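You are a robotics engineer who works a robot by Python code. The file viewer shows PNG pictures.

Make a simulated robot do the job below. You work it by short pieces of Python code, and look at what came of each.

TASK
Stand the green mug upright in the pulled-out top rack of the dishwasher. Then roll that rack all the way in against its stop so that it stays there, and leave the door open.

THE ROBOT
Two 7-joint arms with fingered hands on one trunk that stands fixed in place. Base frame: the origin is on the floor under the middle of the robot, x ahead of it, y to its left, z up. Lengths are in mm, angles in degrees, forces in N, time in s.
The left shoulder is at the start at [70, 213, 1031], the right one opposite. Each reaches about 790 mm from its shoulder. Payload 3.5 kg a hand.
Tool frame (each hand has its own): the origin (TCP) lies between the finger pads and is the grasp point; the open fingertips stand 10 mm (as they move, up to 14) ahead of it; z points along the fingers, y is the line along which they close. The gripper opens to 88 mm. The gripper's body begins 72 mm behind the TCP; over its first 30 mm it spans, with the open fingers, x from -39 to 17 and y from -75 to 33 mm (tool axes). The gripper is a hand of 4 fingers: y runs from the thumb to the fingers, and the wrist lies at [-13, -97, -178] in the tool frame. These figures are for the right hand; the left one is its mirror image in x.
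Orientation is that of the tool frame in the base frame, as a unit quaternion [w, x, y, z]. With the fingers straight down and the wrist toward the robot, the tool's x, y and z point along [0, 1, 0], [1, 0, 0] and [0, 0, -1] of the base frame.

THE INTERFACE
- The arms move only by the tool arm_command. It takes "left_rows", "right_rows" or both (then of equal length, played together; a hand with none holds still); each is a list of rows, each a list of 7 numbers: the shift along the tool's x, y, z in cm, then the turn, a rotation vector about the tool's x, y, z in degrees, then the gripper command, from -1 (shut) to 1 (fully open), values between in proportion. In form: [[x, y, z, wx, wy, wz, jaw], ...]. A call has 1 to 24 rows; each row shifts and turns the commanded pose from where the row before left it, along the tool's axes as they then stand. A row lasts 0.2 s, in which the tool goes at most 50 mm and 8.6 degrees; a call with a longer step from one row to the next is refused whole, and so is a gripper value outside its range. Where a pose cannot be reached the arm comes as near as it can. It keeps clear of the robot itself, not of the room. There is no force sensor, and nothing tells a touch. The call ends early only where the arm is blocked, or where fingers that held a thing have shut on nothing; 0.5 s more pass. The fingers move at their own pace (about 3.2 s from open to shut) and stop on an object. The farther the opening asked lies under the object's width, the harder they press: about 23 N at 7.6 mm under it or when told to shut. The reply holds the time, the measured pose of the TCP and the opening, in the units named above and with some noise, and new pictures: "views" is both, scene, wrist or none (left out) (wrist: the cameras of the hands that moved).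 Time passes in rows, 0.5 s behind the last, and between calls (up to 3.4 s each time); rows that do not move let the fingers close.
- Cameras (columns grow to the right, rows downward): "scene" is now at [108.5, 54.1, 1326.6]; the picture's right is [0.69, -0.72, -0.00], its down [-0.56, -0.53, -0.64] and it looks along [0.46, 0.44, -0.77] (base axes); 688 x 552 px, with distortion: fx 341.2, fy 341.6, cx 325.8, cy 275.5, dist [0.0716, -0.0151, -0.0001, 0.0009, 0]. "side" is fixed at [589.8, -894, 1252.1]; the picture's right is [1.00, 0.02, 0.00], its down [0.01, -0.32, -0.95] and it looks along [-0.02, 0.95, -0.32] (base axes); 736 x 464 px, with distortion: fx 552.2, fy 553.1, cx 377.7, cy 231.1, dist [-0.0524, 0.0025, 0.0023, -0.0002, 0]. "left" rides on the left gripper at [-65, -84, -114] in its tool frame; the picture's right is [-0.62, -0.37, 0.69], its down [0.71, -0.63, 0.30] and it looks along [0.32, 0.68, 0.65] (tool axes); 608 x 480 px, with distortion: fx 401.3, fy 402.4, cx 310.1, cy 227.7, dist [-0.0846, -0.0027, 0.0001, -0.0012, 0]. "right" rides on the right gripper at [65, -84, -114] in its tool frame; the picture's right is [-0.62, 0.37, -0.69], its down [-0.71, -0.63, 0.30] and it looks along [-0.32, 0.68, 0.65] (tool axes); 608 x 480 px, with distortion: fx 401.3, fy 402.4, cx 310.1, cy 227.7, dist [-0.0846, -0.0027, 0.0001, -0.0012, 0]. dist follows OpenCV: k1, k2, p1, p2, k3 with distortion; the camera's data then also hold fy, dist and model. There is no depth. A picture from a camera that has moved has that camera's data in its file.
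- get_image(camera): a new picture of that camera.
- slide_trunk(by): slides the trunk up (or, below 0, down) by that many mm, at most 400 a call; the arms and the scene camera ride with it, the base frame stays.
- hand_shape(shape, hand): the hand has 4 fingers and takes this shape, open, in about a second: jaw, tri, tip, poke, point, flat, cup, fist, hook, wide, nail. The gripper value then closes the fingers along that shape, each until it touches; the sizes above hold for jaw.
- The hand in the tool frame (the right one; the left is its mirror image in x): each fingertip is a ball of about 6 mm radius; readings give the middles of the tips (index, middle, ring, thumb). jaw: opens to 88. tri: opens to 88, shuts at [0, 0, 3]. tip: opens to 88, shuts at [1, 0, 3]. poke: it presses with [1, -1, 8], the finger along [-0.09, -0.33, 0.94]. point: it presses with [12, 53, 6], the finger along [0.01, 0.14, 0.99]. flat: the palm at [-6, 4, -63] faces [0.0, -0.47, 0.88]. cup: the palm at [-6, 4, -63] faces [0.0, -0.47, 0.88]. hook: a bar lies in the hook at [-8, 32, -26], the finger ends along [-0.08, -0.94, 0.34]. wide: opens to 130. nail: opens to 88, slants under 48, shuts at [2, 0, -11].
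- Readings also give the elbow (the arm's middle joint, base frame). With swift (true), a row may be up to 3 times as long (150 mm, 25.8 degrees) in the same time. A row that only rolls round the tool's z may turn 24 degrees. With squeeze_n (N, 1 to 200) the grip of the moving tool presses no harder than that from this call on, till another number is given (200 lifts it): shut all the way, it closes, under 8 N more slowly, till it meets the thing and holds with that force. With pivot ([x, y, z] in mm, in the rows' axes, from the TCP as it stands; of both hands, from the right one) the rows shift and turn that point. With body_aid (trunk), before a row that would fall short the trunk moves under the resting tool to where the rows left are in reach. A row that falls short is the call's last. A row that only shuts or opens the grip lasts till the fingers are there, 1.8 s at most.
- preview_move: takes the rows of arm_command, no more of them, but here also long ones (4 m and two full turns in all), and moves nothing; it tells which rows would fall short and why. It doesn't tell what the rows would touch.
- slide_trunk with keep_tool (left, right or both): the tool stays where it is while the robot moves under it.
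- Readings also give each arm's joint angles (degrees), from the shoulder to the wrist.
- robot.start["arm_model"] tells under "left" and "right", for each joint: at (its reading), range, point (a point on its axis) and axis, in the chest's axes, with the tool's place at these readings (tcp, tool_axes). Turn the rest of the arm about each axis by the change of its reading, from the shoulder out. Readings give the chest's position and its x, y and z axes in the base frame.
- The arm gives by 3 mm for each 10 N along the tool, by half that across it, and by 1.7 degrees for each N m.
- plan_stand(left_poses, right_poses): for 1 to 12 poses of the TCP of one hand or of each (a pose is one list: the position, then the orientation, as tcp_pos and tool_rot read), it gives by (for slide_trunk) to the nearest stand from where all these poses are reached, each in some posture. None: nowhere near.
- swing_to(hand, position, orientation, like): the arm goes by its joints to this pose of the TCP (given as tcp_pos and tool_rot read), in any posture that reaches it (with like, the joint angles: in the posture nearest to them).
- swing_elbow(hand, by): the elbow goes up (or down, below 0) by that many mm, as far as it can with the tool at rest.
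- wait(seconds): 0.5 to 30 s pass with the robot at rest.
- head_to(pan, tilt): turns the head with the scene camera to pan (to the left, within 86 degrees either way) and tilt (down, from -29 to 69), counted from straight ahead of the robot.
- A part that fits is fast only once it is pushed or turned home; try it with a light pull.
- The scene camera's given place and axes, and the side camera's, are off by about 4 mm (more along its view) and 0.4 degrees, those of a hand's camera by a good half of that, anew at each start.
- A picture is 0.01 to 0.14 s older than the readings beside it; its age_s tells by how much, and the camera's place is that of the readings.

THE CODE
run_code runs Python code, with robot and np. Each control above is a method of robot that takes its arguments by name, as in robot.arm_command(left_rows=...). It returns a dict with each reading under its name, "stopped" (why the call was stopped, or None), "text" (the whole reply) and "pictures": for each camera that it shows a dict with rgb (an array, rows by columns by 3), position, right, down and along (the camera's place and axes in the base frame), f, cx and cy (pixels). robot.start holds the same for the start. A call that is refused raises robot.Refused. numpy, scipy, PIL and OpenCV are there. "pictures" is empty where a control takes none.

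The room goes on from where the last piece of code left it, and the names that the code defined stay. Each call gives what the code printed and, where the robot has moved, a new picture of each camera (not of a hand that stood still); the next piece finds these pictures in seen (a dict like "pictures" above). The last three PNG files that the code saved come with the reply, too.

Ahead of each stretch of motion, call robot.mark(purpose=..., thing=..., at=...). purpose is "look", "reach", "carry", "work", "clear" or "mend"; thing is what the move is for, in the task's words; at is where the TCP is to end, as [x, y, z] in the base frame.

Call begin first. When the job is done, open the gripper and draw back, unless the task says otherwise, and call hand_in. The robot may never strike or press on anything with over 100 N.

Request:
begin()

```text
The code runs in /workdir/runs/start0.
t: 0.0
left_tcp_pos: [332.4, 428.6, 1105.6]
left_tool_rot: [-0.001, 0.707, 0.707, -0.001]
left_grip_width: 87.5
left_shape: jaw
left_fingertips: [[-4.6, 48.8, 2.0], [8.7, 50.3, 3.5], [22.7, 50.2, -0.3], [0.0, -50.6, 1.7]]
left_joint angles: [169.7, -5.8, -79.8, 106.3, -71.2, -39.0, -13.3]
left_elbow: [128.5, 214.7, 1321.2]
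right_tcp_pos: [508.4, -325.0, 1170.0]
right_tool_rot: [-0.001, 0.707, 0.707, -0.001]
right_grip_width: 87.3
right_shape: jaw
right_fingertips: [[4.4, 49.4, 1.5], [-8.5, 49.8, 3.5], [-22.7, 50.0, -0.1], [0.0, -49.5, 0.6]]
right_joint angles: [161.6, -4.3, -48.7, 72.7, -63.6, -43.8, 24.0]
right_elbow: [179.9, -212.3, 1309.5]
trunk travel left (down, up): [-594.0, 246.0]
chest position: [1.9, -0.1, 1030.9]
chest axes: [[1.0, -0.0004, -0.002], [0.0004, 1.0, -0.0003], [0.002, 0.0003, 1.0]]
head pan, tilt: [44.0, 50.4]
at 0 s; pictures: scene, right, left, side
```

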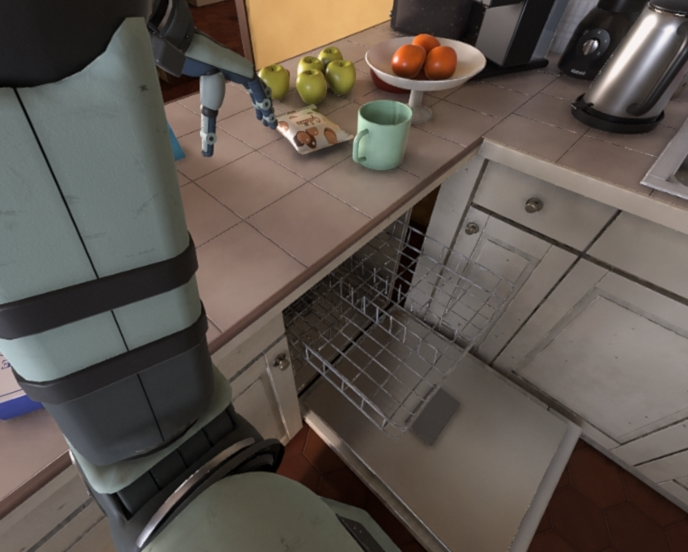

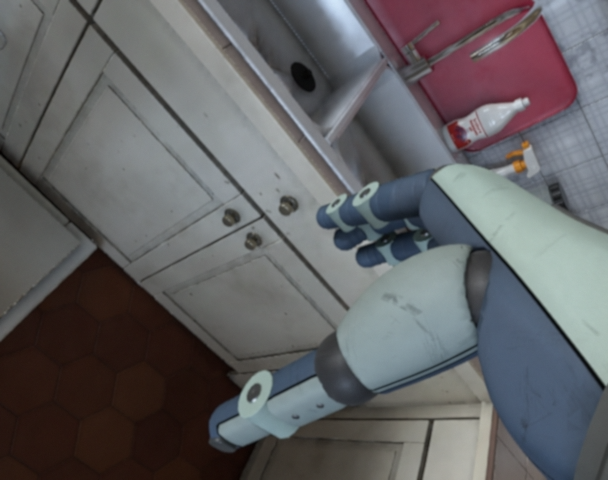

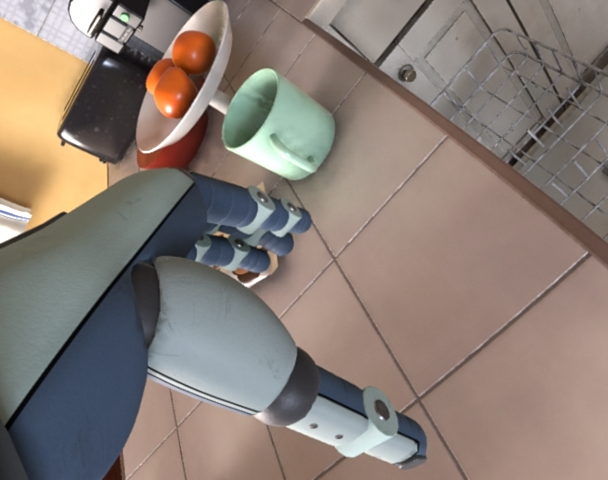

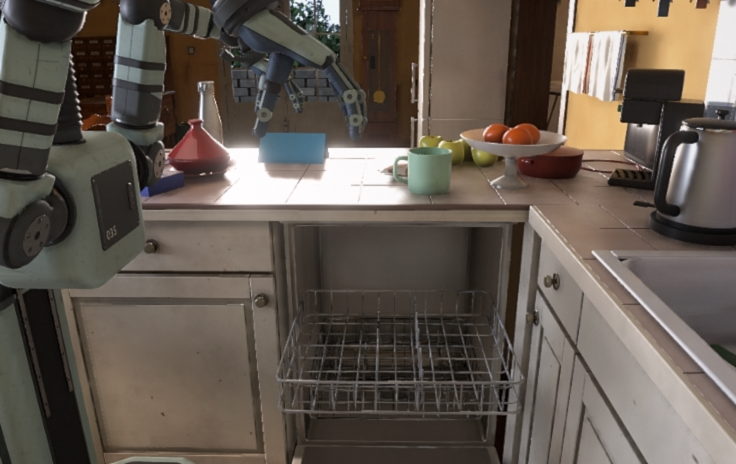

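```python
import cv2, json
from PIL import Image
S=robot.start
print(S.keys())
for k,v in S['pictures'].items():
    print(k,{a:(b if a!='rgb' else b.shape) for a,b in v.items()})
print(S['arm_model'])
def up(pic,box,s,name):
    im=pic['rgb'] if isinstance(pic,dict) else pic
    x0,y0,x1,y1=box
    c=cv2.resize(im[y0:y1,x0:x1],None,fx=s,fy=s,interpolation=cv2.INTER_CUBIC)
    Image.fromarray(c).save(name)
P0=S['pictures']
up(P0['scene'],(270,190,530,450),4,'a.png')
up(P0['side'],(260,200,550,464),4,'b.png')
up(P0['side'],(360,110,520,220),6,'c.png')
```

```text
dict_keys(['stopped', 'text', 't', 'left_tcp_pos', 'left_tool_rot', 'left_grip_width', 'left_shape', 'left_fingertips', 'left_joint angles', 'left_elbow', 'right_tcp_pos', 'right_tool_rot', 'right_grip_width', 'right_shape', 'right_fingertips', 'right_joint angles', 'right_elbow', 'trunk travel left (down, up)', 'chest position', 'chest axes', 'head pan, tilt', 'pictures', 'arm_model'])
scene {'position': array([ 108.5,   54.1, 1326.6]), 'right': array([ 0.6941, -0.7199, -0.0012]), 'down': array([-0.5559, -0.5349, -0.6363]), 'along': array([ 0.4574,  0.4423, -0.7715]), 'f': 341.2, 'cx': 325.8, 'cy': 275.5, 'fy': 341.6, 'dist': array([ 0.0716, -0.0151, -0.0001,  0.0009,  0.    ]), 'model': 'radial', 'age_s': 0.045, 'rgb': (552, 688, 3)}
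right {'position': array([ 425.5, -260.6, 1283.3]), 'right': array([ 0.3686, -0.6197,  0.6929]), 'down': array([-0.6295, -0.7149, -0.3045]), 'along': array([ 0.684 , -0.3239, -0.6537]), 'f': 401.3, 'cx': 310.1, 'cy': 227.7, 'fy': 402.4, 'dist': array([-0.0846, -0.0027,  0.0001, -0.0012,  0.    ]), 'model': 'radial', 'age_s': 0.032, 'rgb': (480, 608, 3)}
left {'position': array([ 247.9,  363.5, 1220.5]), 'right': array([-0.3703, -0.6188, -0.6929]), 'down': array([-0.6296,  0.7156, -0.3026]), 'along': array([ 0.683 ,  0.3243, -0.6545]), 'f': 401.3, 'cx': 310.1, 'cy': 227.7, 'fy': 402.4, 'dist': array([-0.0846, -0.0027,  0.0001, -0.0012,  0.    ]), 'model': 'radial', 'age_s': 0.046, 'rgb': (480, 608, 3)}
side {'position': array([ 589.8, -894. , 1252.1]), 'right': array([0.9998, 0.0178, 0.    ]), 'down': array([ 0.0058, -0.3233, -0.9463]), 'along': array([-0.0169,  0.9461, -0.3233]), 'f': 552.2, 'cx': 377.7, 'cy': 231.1, 'fy': 553.1, 'dist': array([-0.0524,  0.0025,  0.0023, -0.0002,  0.    ]), 'model': 'radial', 'age_s': 0.079, 'rgb': (464, 736, 3)}
{'left': {'at': [169.73, -5.79, -79.79, 106.34, -71.24, -39.01, -13.31], 'range': [[-66.0, 170.0], [-23.0, 147.0], [-147.0, 147.0], [2.0, 144.0], [-84.0, 84.0], [-115.0, 115.0], [-172.0, 172.0]], 'point': [[67.9, 145.1, 0.3], [67.9, 212.6, 0.4], [83.4, 203.7, 87.0], [125.2, 211.1, 291.3], [161.5, 430.8, 272.1], [230.8, 441.2, 254.1], [264.0, 441.2, 210.3]], 'axis': [[0.0, -1.0, -0.0003], [-0.9843, 0.0, 0.1763], [-0.1754, 0.1012, -0.9793], [-0.9656, 0.1763, 0.1911], [0.2223, 0.1784, 0.9585], [0.1829, -0.9733, 0.1388], [-0.6043, 0.0, 0.7968]], 'slides': [False, False, False, False, False, False, False], 'tcp': [328.2, 428.6, 76.6], 'tool_axes': [[0.0004, 1.0, 0.0003], [1.0, -0.0004, 0.0031], [0.0031, 0.0003, -1.0]]}, 'right': {'at':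 [161.61, -4.26, -48.66, 72.72, -63.58, -43.81, 24.0], 'range': [[-66.0, 170.0], [-23.0, 147.0], [-147.0, 147.0], [2.0, 144.0], [-84.0, 84.0], [-115.0, 115.0], [-172.0, 172.0]], 'point': [[67.9, -145.7, 0.3], [67.9, -213.2, 0.2], [95.6, -206.6, 84.1], [178.8, -212.9, 275.2], [338.9, -358.0, 332.4], [406.9, -337.6, 318.5], [440.1, -337.6, 274.6]], 'axis': [[0.0, -1.0, -0.0003], [0.9496, 0.0001, -0.3135], [0.3126, 0.0741, 0.947], [0.6976, 0.6588, -0.2818], [-0.107, -0.2932, -0.95], [0.3242, -0.9136, 0.2454], [0.6042, 0.0003, -0.7969]], 'slides': [False, False, False, False, False, False, False], 'tcp': [504.3, -325.0, 140.9], 'tool_axes': [[0.0, 1.0, 0.0003], [1.0, 0.0, 0.003], [0.003, 0.0003, -1.0]]}}
at 0 s; pictures: a.png, b.png, c.png
```

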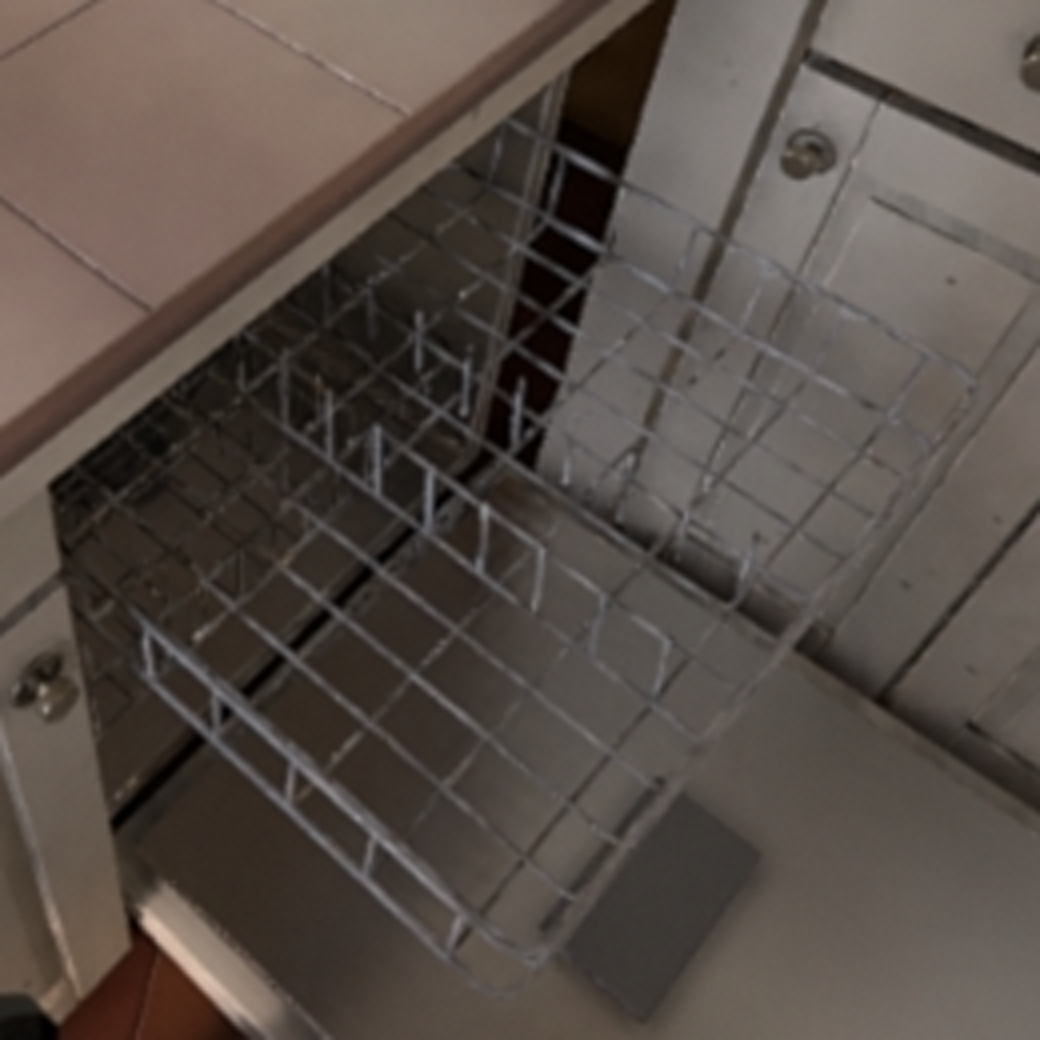

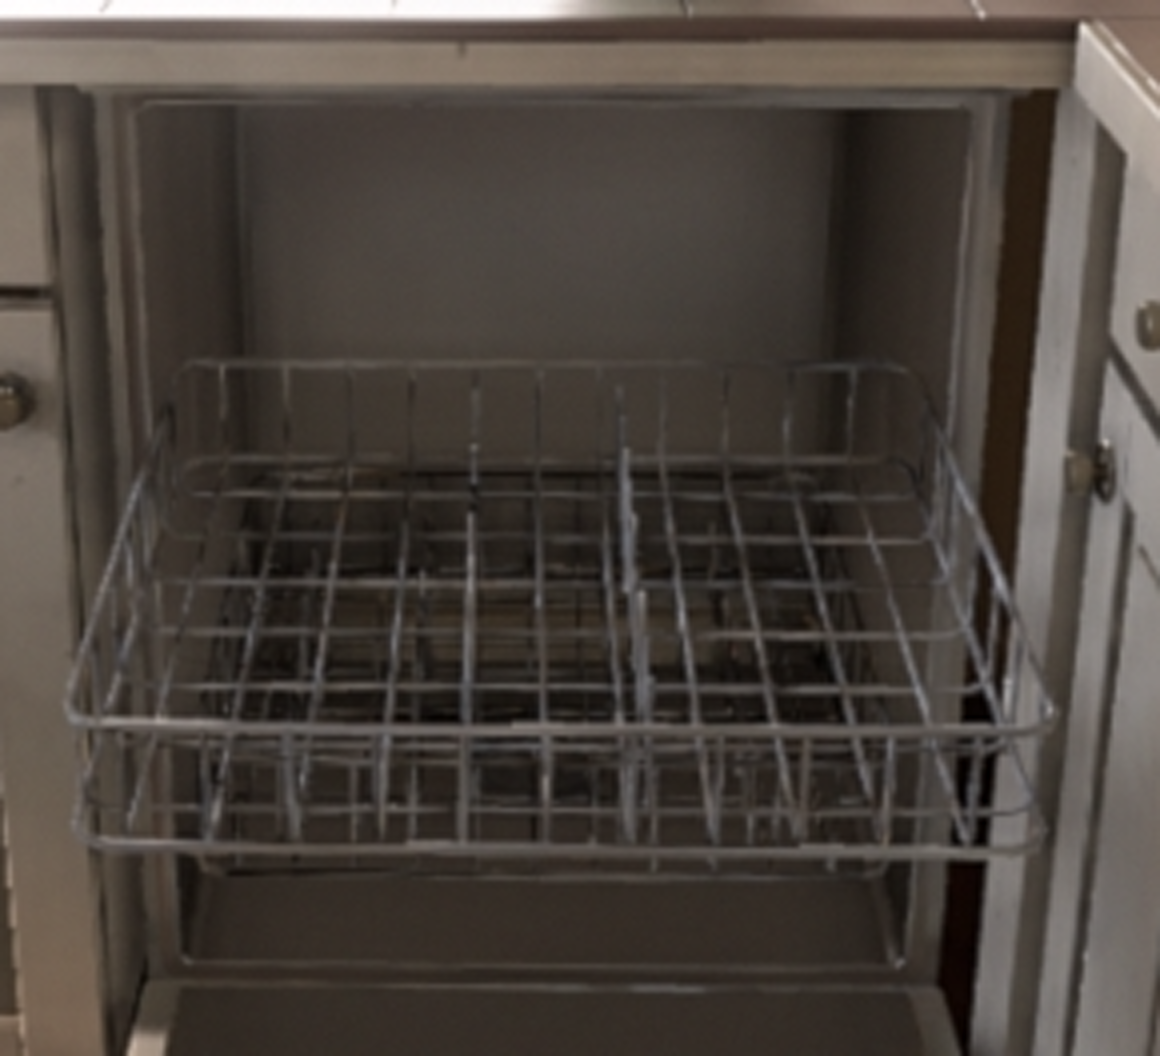

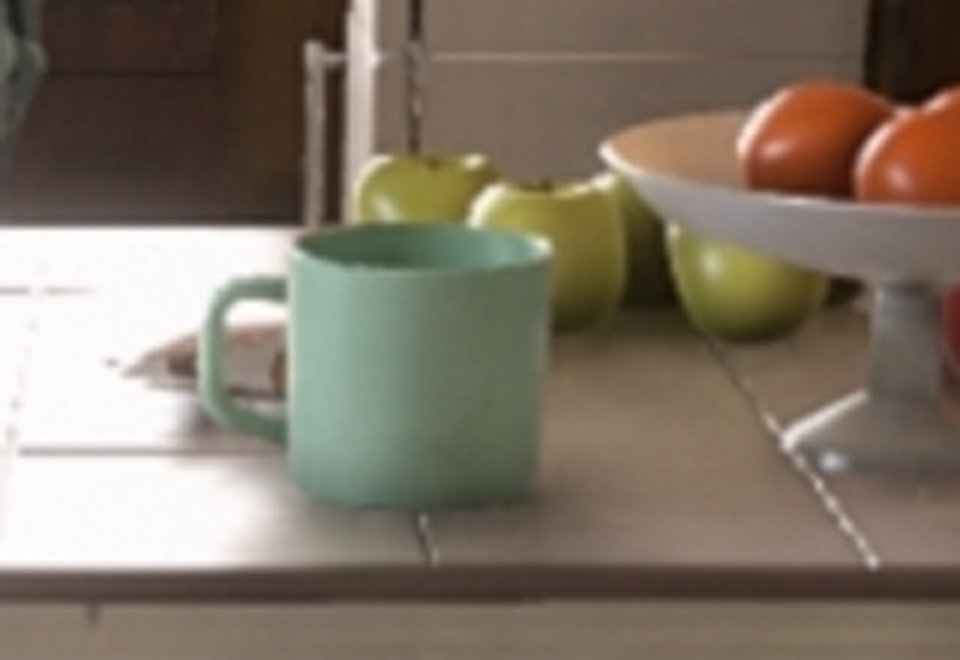

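```python
from scipy.spatial.transform import Rotation as Rot
from scipy.optimize import least_squares
def K(p): return np.array([[p['f'],0,p['cx']],[0,p['fy'],p['cy']],[0,0,1.]])
def Rc(p): return np.array([p['right'],p['down'],p['along']],float)
def ray(p,uv):
    n=cv2.undistortPointsIter(np.array([[uv]],float),K(p),np.array(p['dist'],float),None,None,(cv2.TERM_CRITERIA_COUNT|cv2.TERM_CRITERIA_EPS,50,1e-9))[0,0]
    d=Rc(p).T@np.array([n[0],n[1],1.]); return np.array(p['position'],float),d/np.linalg.norm(d)
def proj(p,X):
    X=np.atleast_2d(np.array(X,float))
    c=(X-p['position'])@Rc(p).T
    uv,_=cv2.projectPoints(c,np.zeros(3),np.zeros(3),K(p),np.array(p['dist'],float))
    return uv[:,0]
def tri(*obs):
    A=np.zeros((3,3));b=np.zeros(3);R=[]
    for p,uv in obs:
        o,d=ray(p,uv);M=np.eye(3)-np.outer(d,d);A+=M;b+=M@o;R.append((o,M))
    X=np.linalg.solve(A,b)
    return X.round(1),[round(float(np.linalg.norm(M@(X-o))),1) for o,M in R]
def onplane(p,uv,val,ax=2):
    o,d=ray(p,uv);return (o+d*(val-o[ax])/d[ax]).round(1)
def Z(box,s,u,v): return (box[0]+(u+.5)/s-.5,box[1]+(v+.5)/s-.5)
def show(pic,box,s,name,polys=(),pts=(),gamma=1.0):
    im=pic['rgb'];x0,y0,x1,y1=box
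    c=cv2.resize(im[y0:y1,x0:x1],None,fx=s,fy=s,interpolation=cv2.INTER_CUBIC)
    if gamma!=1: c=(255*(c/255.)**gamma).astype(np.uint8)
    c=np.ascontiguousarray(c)
    cols=[(255,0,0),(0,255,0),(0,128,255),(255,255,0),(255,0,255),(0,255,255)]
    for i,P in enumerate(polys):
        uv=(proj(pic,P)-[x0,y0]+.5)*s-.5
        cv2.polylines(c,[np.round(uv*16).astype(np.int32)],False,cols[i%6],1,cv2.LINE_AA,4)
    for i,P in enumerate(pts):
        uv=((proj(pic,P)-[x0,y0]+.5)*s-.5)[0]
        cv2.circle(c,(int(round(uv[0])),int(round(uv[1]))),4,cols[i%6],1,cv2.LINE_AA)
    Image.fromarray(c).save(name)
up(P0['scene'],(330,80,440,190),8,'a.png')
up(P0['left'],(200,50,350,200),6,'b.png')
```

```text
at 0 s; pictures: a.png, b.png
```

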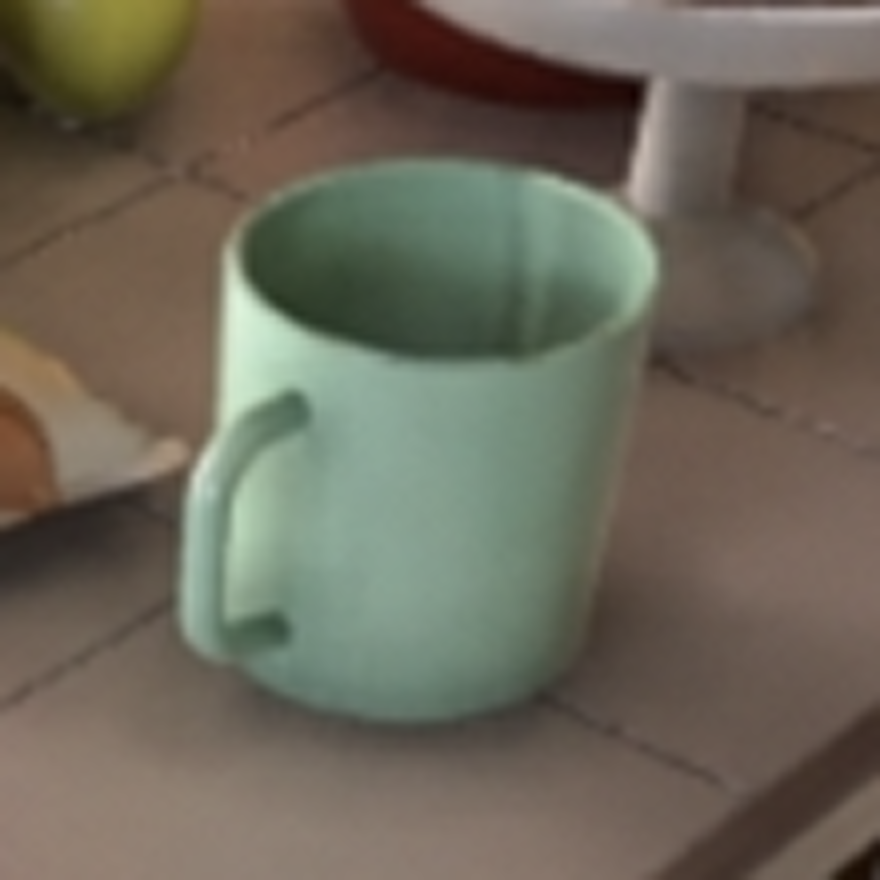

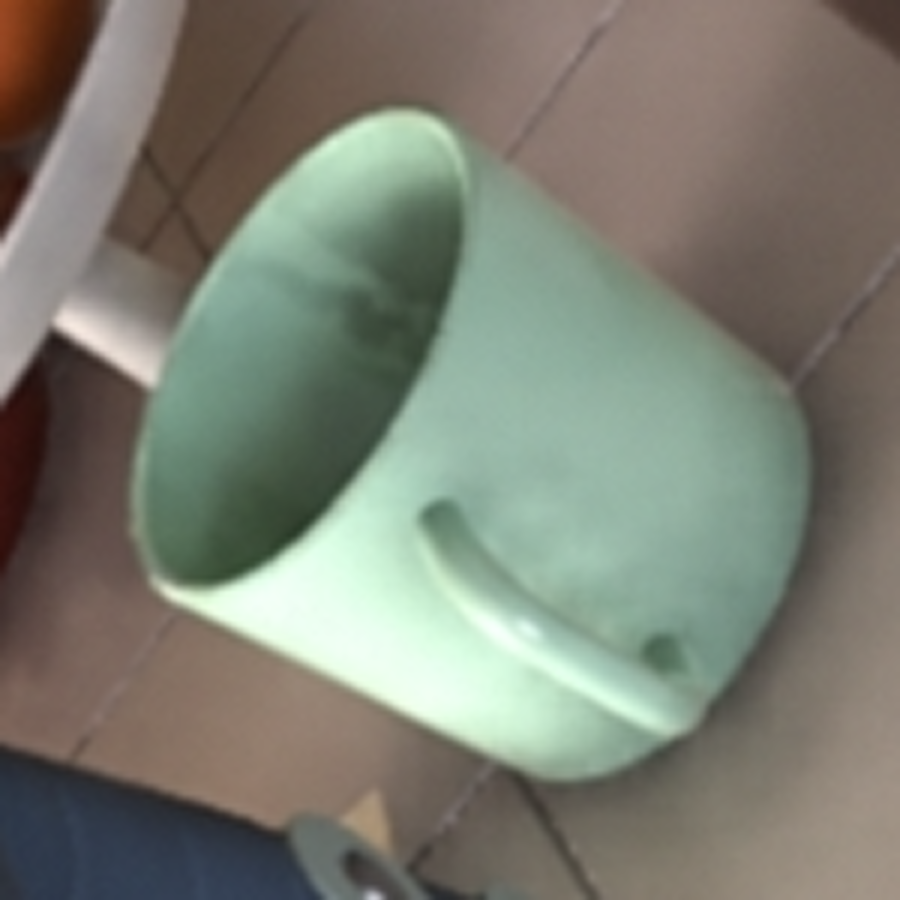

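```python
sc,sd,lf=P0['scene'],P0['side'],P0['left']
bs=(330,80,440,190);bl=(200,50,350,200);bd=(360,110,520,220)
rim={'scene':[Z(bs,8,*q) for q in [(226,250),(290,183),(430,156),(560,176),(658,265),(610,337),(470,368),(330,343)]],
'left':[Z(bl,6,*q) for q in [(405,107),(470,190),(440,350),(340,505),(195,598),(133,510),(165,355),(270,188)]],
'side':[Z(bd,6,*q) for q in [(290,247),(420,222),(553,250),(420,275)]]}
def circ(c,r,n=200):
    a=np.linspace(0,2*np.pi,n);return np.c_[c[0]+r*np.cos(a),c[1]+r*np.sin(a),np.full(n,c[2])]
def fitc(obs,x0):
    def f(x):
        o=[]
        for p,L in obs:
            uv=proj(p,circ(x[:3],x[3],2000))
            for q in L:o.append(np.min(np.linalg.norm(uv-q,axis=1)))
        return o
    r=least_squares(f,x0,diff_step=1e-4);return r.x.round(1),np.round(r.fun,1)
print(tri((sc,Z(bs,8,442,262)),(lf,Z(bl,6,300,352)),(sd,Z(bd,6,421,249))))
r=fitc([(P0[k],v) for k,v in rim.items()],[680,350,1020,48]);print(r)
print(fitc([(P0[k],rim[k]) for k in ['left','side']],r[0]))
print(fitc([(P0[k],rim[k]) for k in ['scene','side']],r[0]))
print('handle top',tri((sc,Z(bs,8,292,410)),(lf,Z(bl,6,438,520)),(sd,Z(bd,6,290,288))))
print('handle bot',tri((sc,Z(bs,8,278,630)),(lf,Z(bl,6,660,653)),(sd,Z(bd,6,290,432))))
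print('handle mid',tri((sc,Z(bs,8,203,545)),(lf,Z(bl,6,595,668)),(sd,Z(bd,6,210,355))))
bot={'scene':[Z(bs,8,*q) for q in [(280,695),(400,724),(500,707),(560,675)]],
'left':[Z(bl,6,*q) for q in [(810,470),(780,600),(620,770),(570,783)]],
'side':[Z(bd,6,*q) for q in [(320,500),(420,512),(510,502)]]}
print(fitc([(P0[k],v) for k,v in bot.items()],[680,350,920,48]))
ba=(270,190,530,450);bb=(260,200,550,464)
print('rack FL top',tri((sc,Z(ba,4,520,955)),(sd,Z(bb,4,75,720))))
print('rack FL bot',tri((sc,Z(ba,4,497,992)),(sd,Z(bb,4,85,840))))
print('rack FR top',tri((sc,Z(ba,4,973,390)),(sd,Z(bb,4,1050,722))))
print('counter corner',tri((sc,(484,139)),(sd,Z(bb,4,1085,22))))
```

```text
(array([695. , 458.6, 997.7]), [4.7, 3.7, 1.6])
(array([700.7, 461.8, 997. ,  55.3]), array([0.8, 2.9, 2.4, 1.9, 0.5, 2.8, 2.8, 1.7, 0.4, 2.5, 1.3, 1.4, 0.6,
       1.6, 1.6, 1.3, 2.1, 1.1, 1. , 0.5]))
(array([ 696. ,  462.5, 1000.8,   54.6]), array([0. , 0.5, 0.3, 0.3, 0.1, 0.1, 0.3, 0.4, 0.7, 0.4, 0.4, 1.1]))
(array([692.1, 452.7, 998.5,  54.2]), array([0. , 0.4, 0.2, 0.2, 0.7, 0.4, 0.5, 0.1, 0.3, 1.2, 0.9, 0.6]))
handle top (array([641.3, 460.4, 980.5]), [5.2, 3.9, 1.8])
handle bot (array([642.5, 460.1, 919.4]), [5.4, 4.1, 2.0])
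handle mid (array([609.7, 461.2, 954.1]), [3.8, 3.5, 2.0])
(array([712.8, 467.9, 882.2,  50.5]), array([0.3, 0. , 0. , 1.1, 0.3, 1.8, 1. , 0.9, 3.5, 3.9, 1.5]))
rack FL top (array([363.2,  92.3, 585.2]), [0.8, 0.8])
rack FL bot (array([364.2,  93.8, 509.3]), [0.2, 0.2])
rack FR top (array([870.1,  90.6, 587.5]), [4.0, 4.0])
counter corner (array([917.5, 320.5, 900.1]), [2.2, 2.2])
at 0 s; pictures: none, as the robot has not moved
```

```python
def avg(cam,n=6):
    L=[]
    for i in range(n):
        r=robot.get_image(camera=cam); p=r['pictures'][cam]; L.append(p)
    q=dict(L[-1]); q['rgb']=np.mean([l['rgb'].astype(float) for l in L],0).round().astype(np.uint8)
    for k in ['position','right','down','along']: q[k]=np.mean([l[k] for l in L],0)
    return q,r
A={}
for c in ['scene','side','left','right']:
    A[c],r=avg(c,6)
    print(c,A[c]['position'],A[c]['along'],r.get('t'))
print(r['text'])
show(A['scene'],(270,190,530,450),5,'a.png',gamma=0.7)
show(A['side'],(260,200,550,464),5,'b.png',gamma=0.7)
show(A['left'],(380,0,608,260),5,'c.png',gamma=0.8)
```

```text
scene [ 108.5   54.1 1326.6] [ 0.4574  0.4423 -0.7715] None
side [ 589.8 -894.  1252.1] [-0.0169  0.9461 -0.3233] None
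left [ 247.9  363.5 1220.5] [ 0.683   0.3243 -0.6545] None
right [ 425.5 -260.6 1283.3] [ 0.684  -0.3239 -0.6537] None
taken
at 0 s; pictures: a.png, b.png, c.png
```

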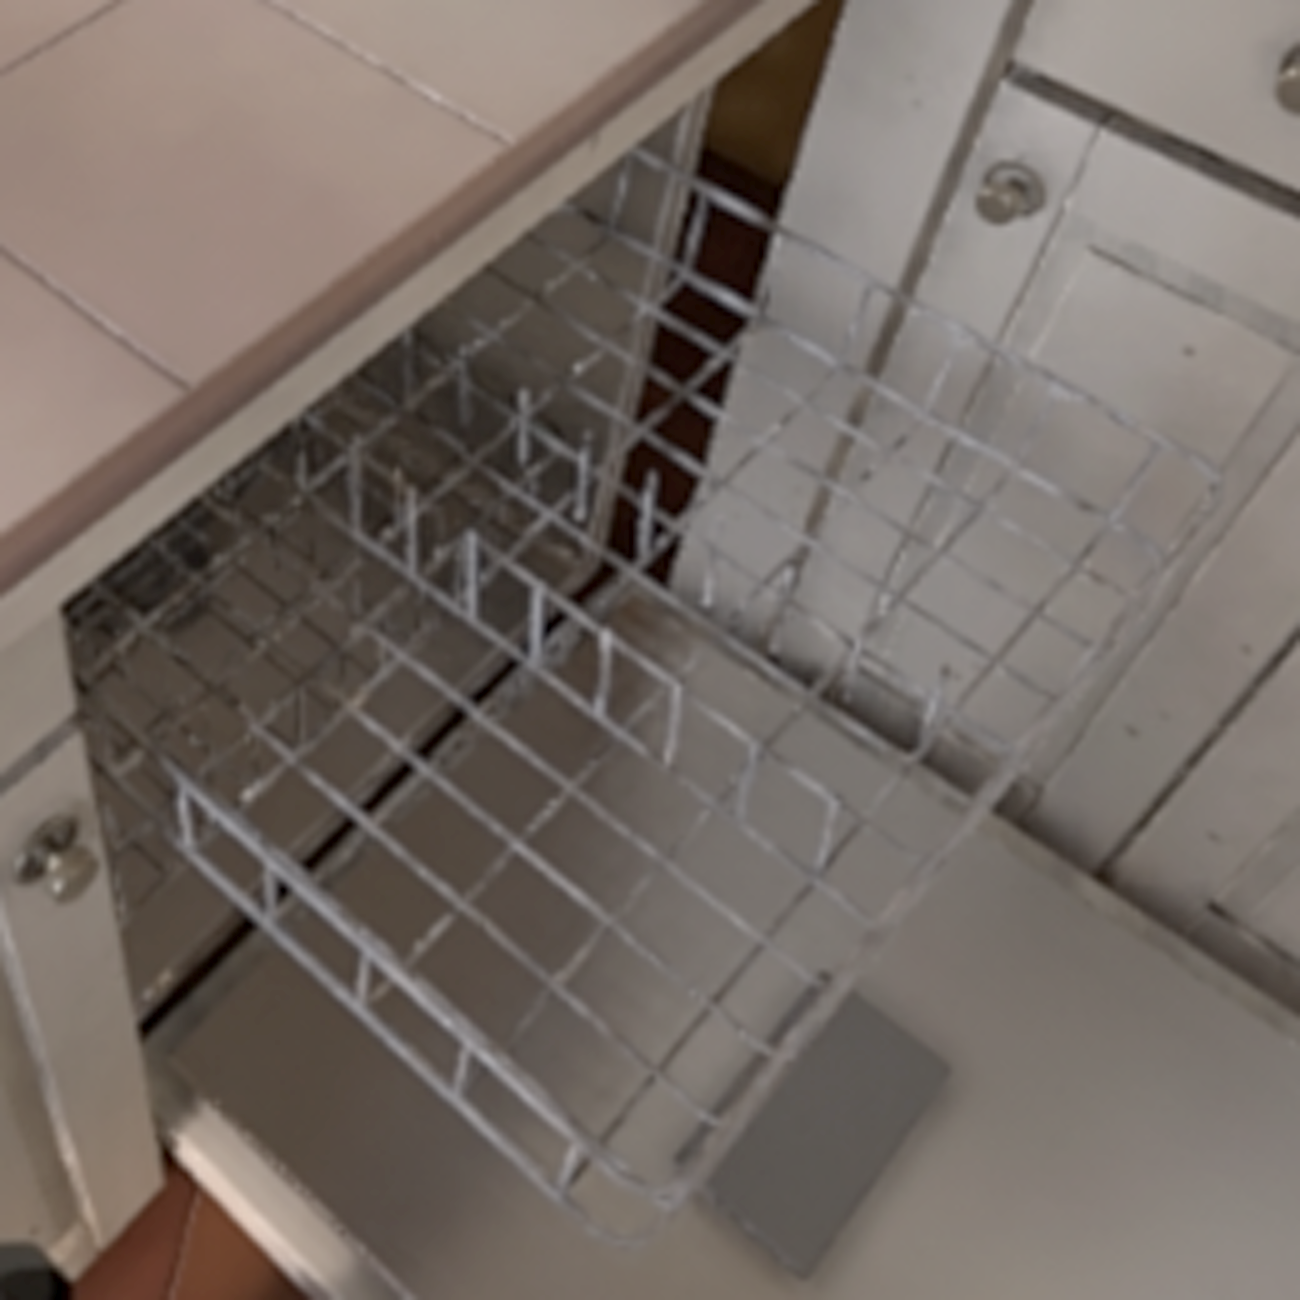

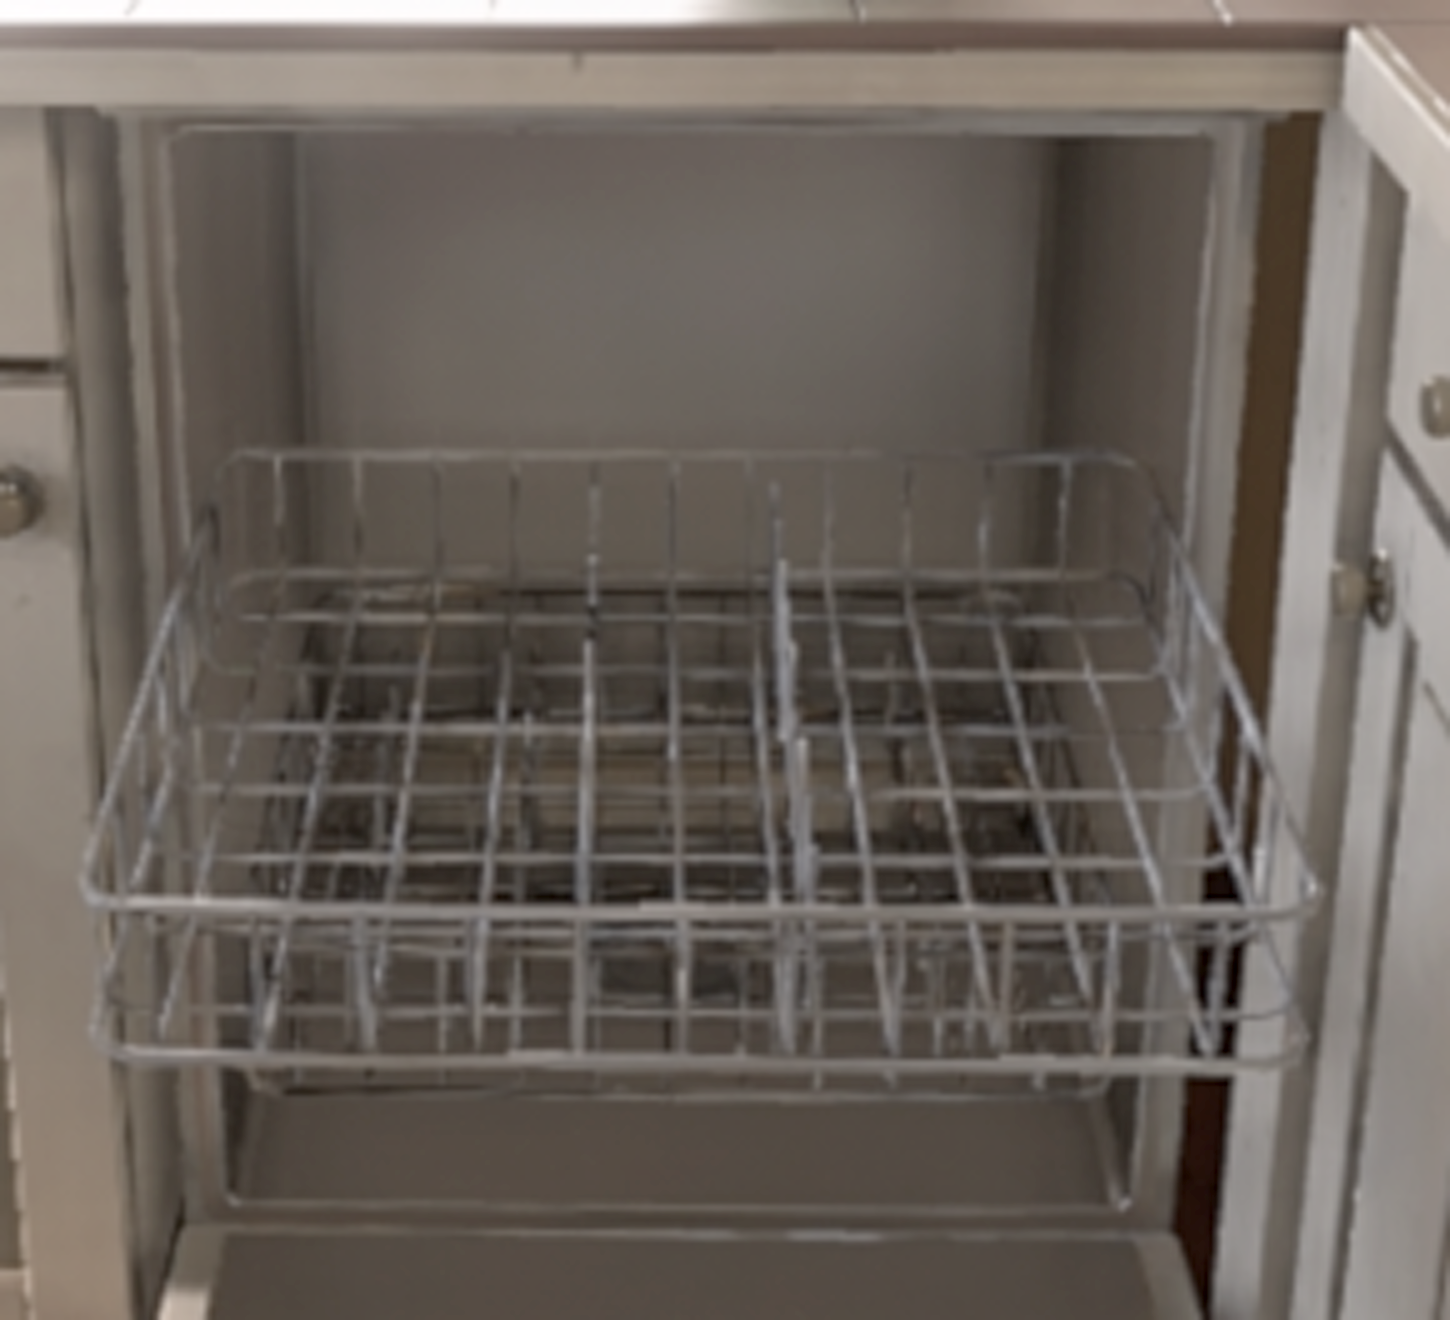

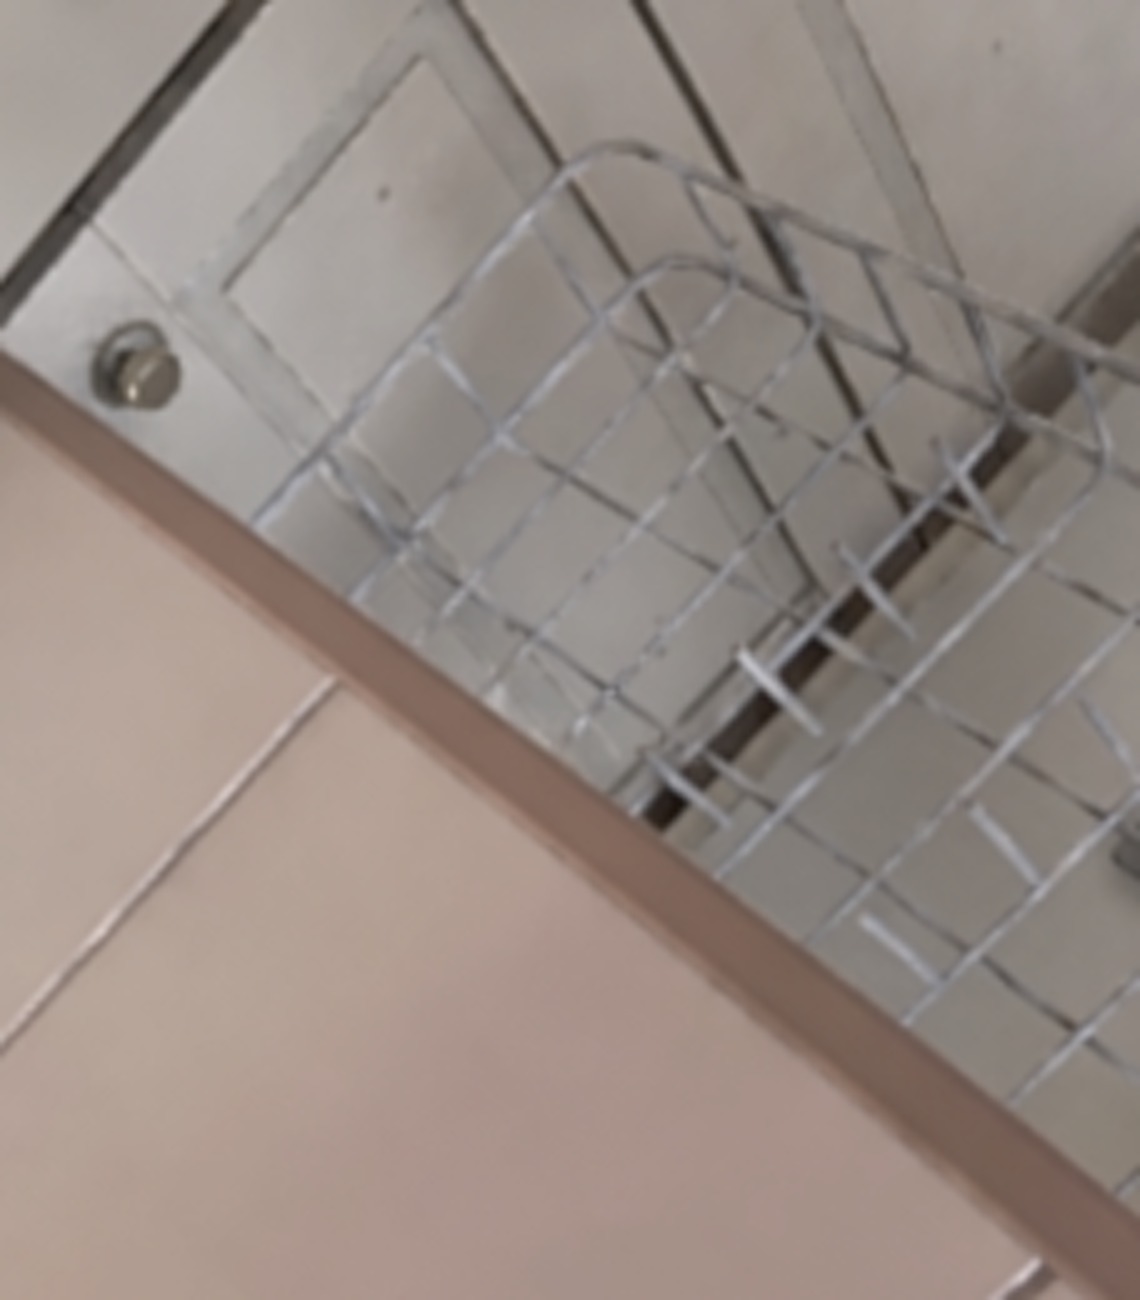

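```python
def Rq(q): return Rot.from_quat([q[1],q[2],q[3],q[0]]).as_matrix()
def qR(R):
    q=Rot.from_matrix(R).as_quat(); return [float(q[3]),float(q[0]),float(q[1]),float(q[2])]
def tips(r,h): return np.array(r[h+'_tcp_pos'])+np.array(r[h+'_fingertips'])@Rq(r[h+'_tool_rot']).T
tl,tr=tips(S,'left'),tips(S,'right')
print(tl,tr)
show(A['scene'],(140,0,320,180),6,'a.png',pts=list(tl),gamma=0.8)
show(A['side'],(200,0,400,160),6,'b.png',pts=list(tl)+list(tr),gamma=0.7)
show(A['left'],(0,0,608,480),2,'c.png',pts=list(tl))
```

```text
[[ 381.19414704  424.         1103.46196019]
 [ 382.68989777  437.3        1101.95772292]
 [ 382.60064779  451.3        1105.7579906 ]
 [ 281.79539342  428.6        1104.04314654]] [[ 557.79555907 -320.6        1168.36026088]
 [ 558.18989977 -333.5        1166.35913734]
 [ 558.40008282 -347.7        1169.95855717]
 [ 458.89850075 -325.         1169.54003041]]
at 0 s; pictures: a.png, b.png, c.png
```

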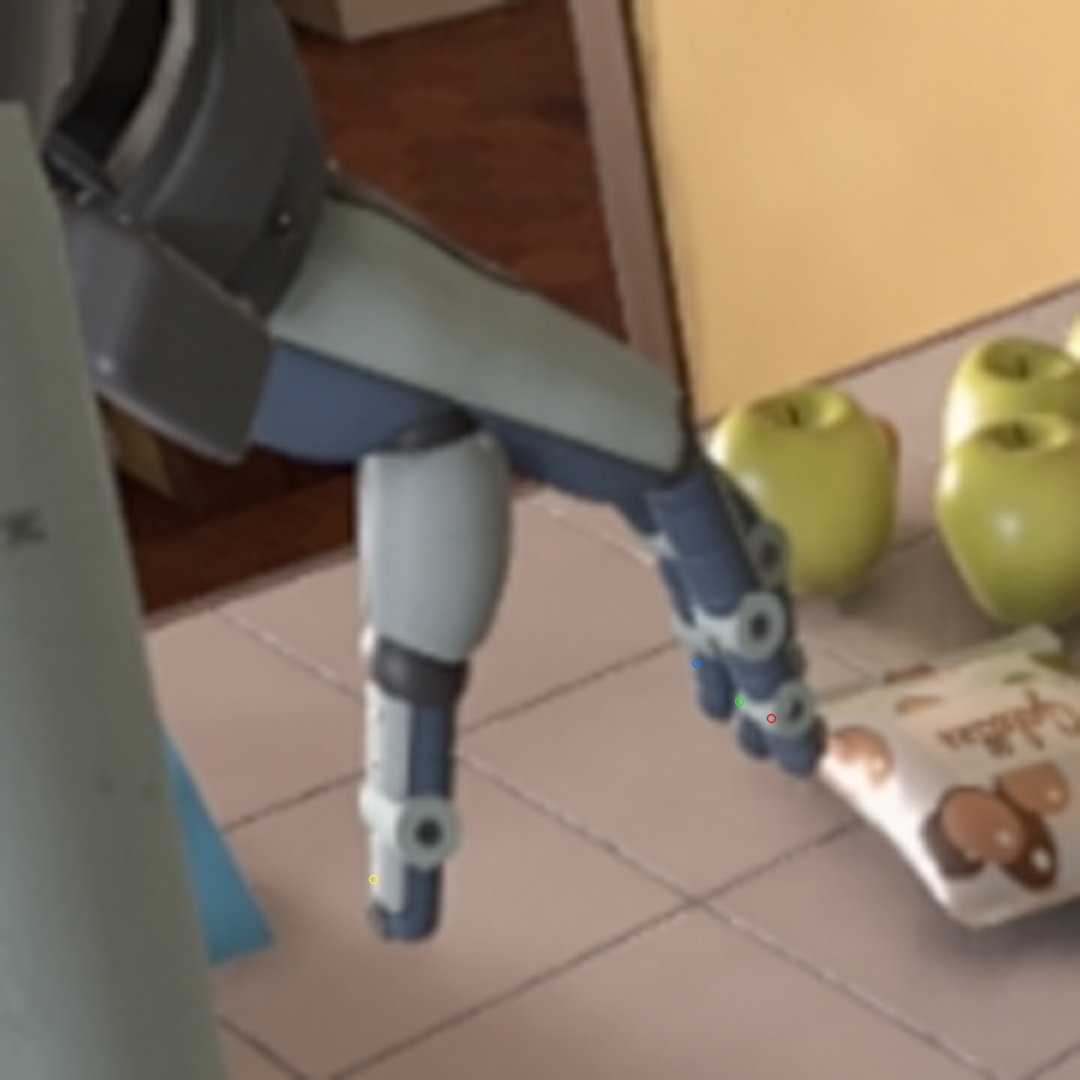

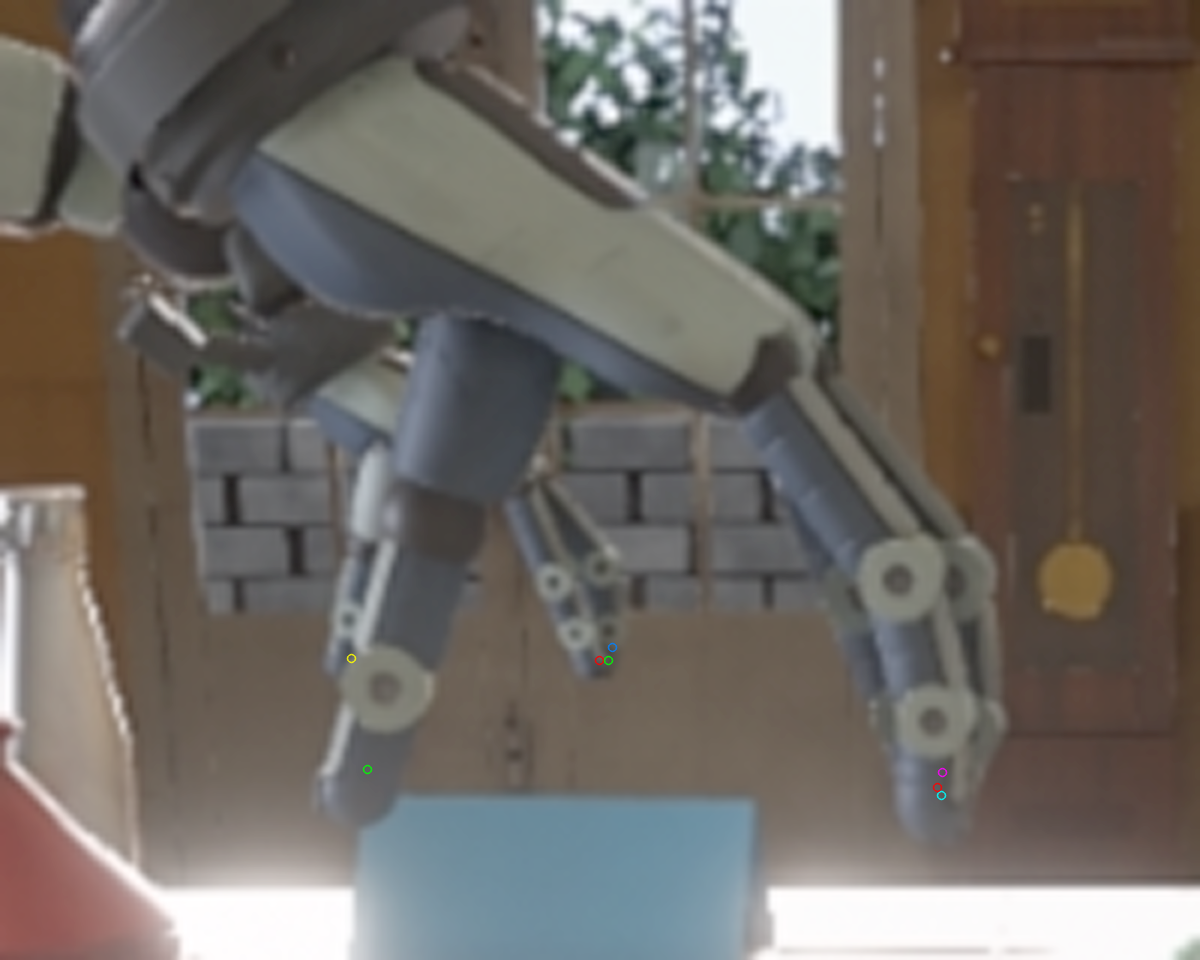

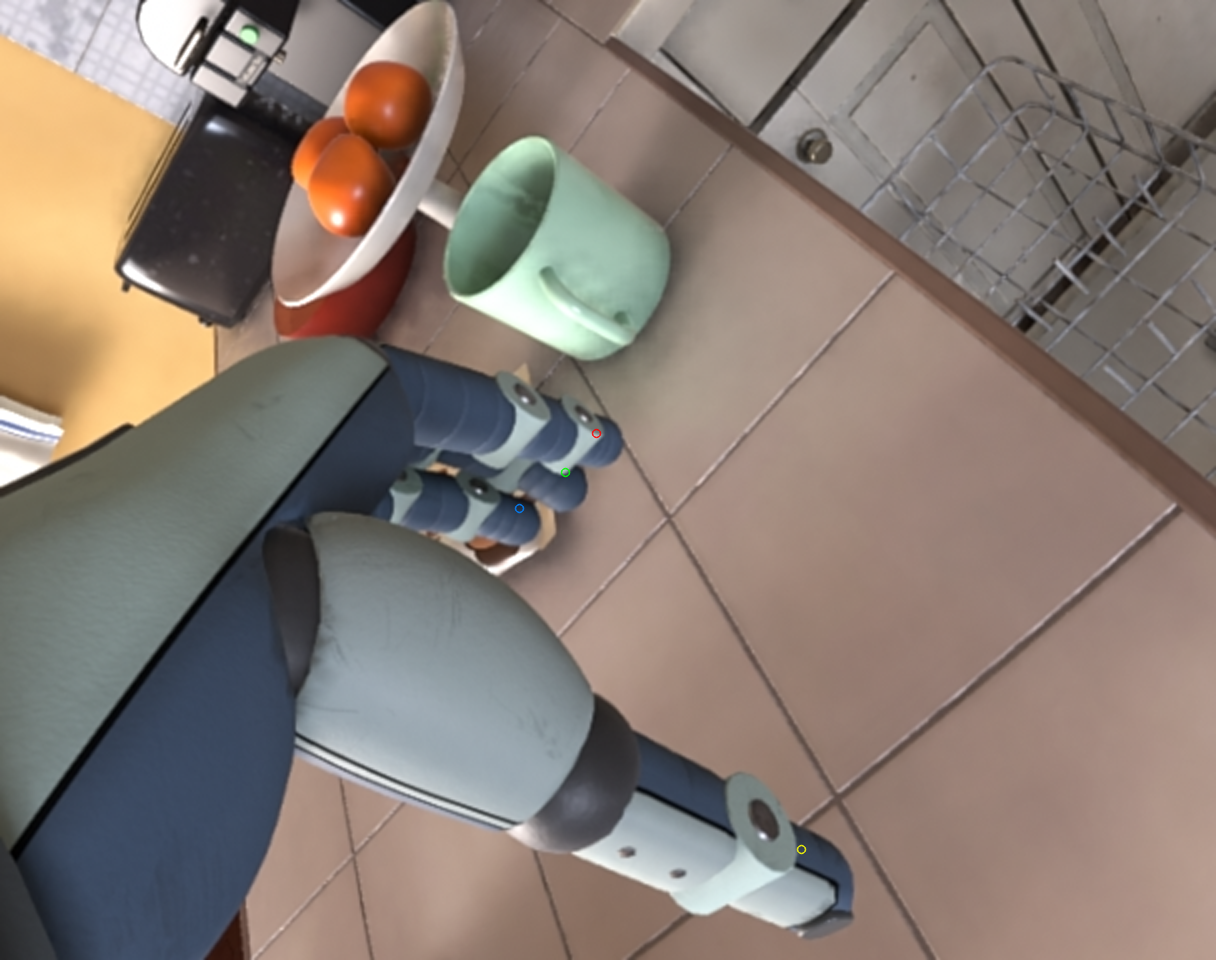

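```python
show(A['scene'],(170,80,520,340),4,'a.png',gamma=0.9)
show(A['side'],(200,130,580,240),4,'b.png',gamma=1.3)
show(A['left'],(280,0,608,440),3,'c.png')
```

```text
at 0 s; pictures: a.png, b.png, c.png
```

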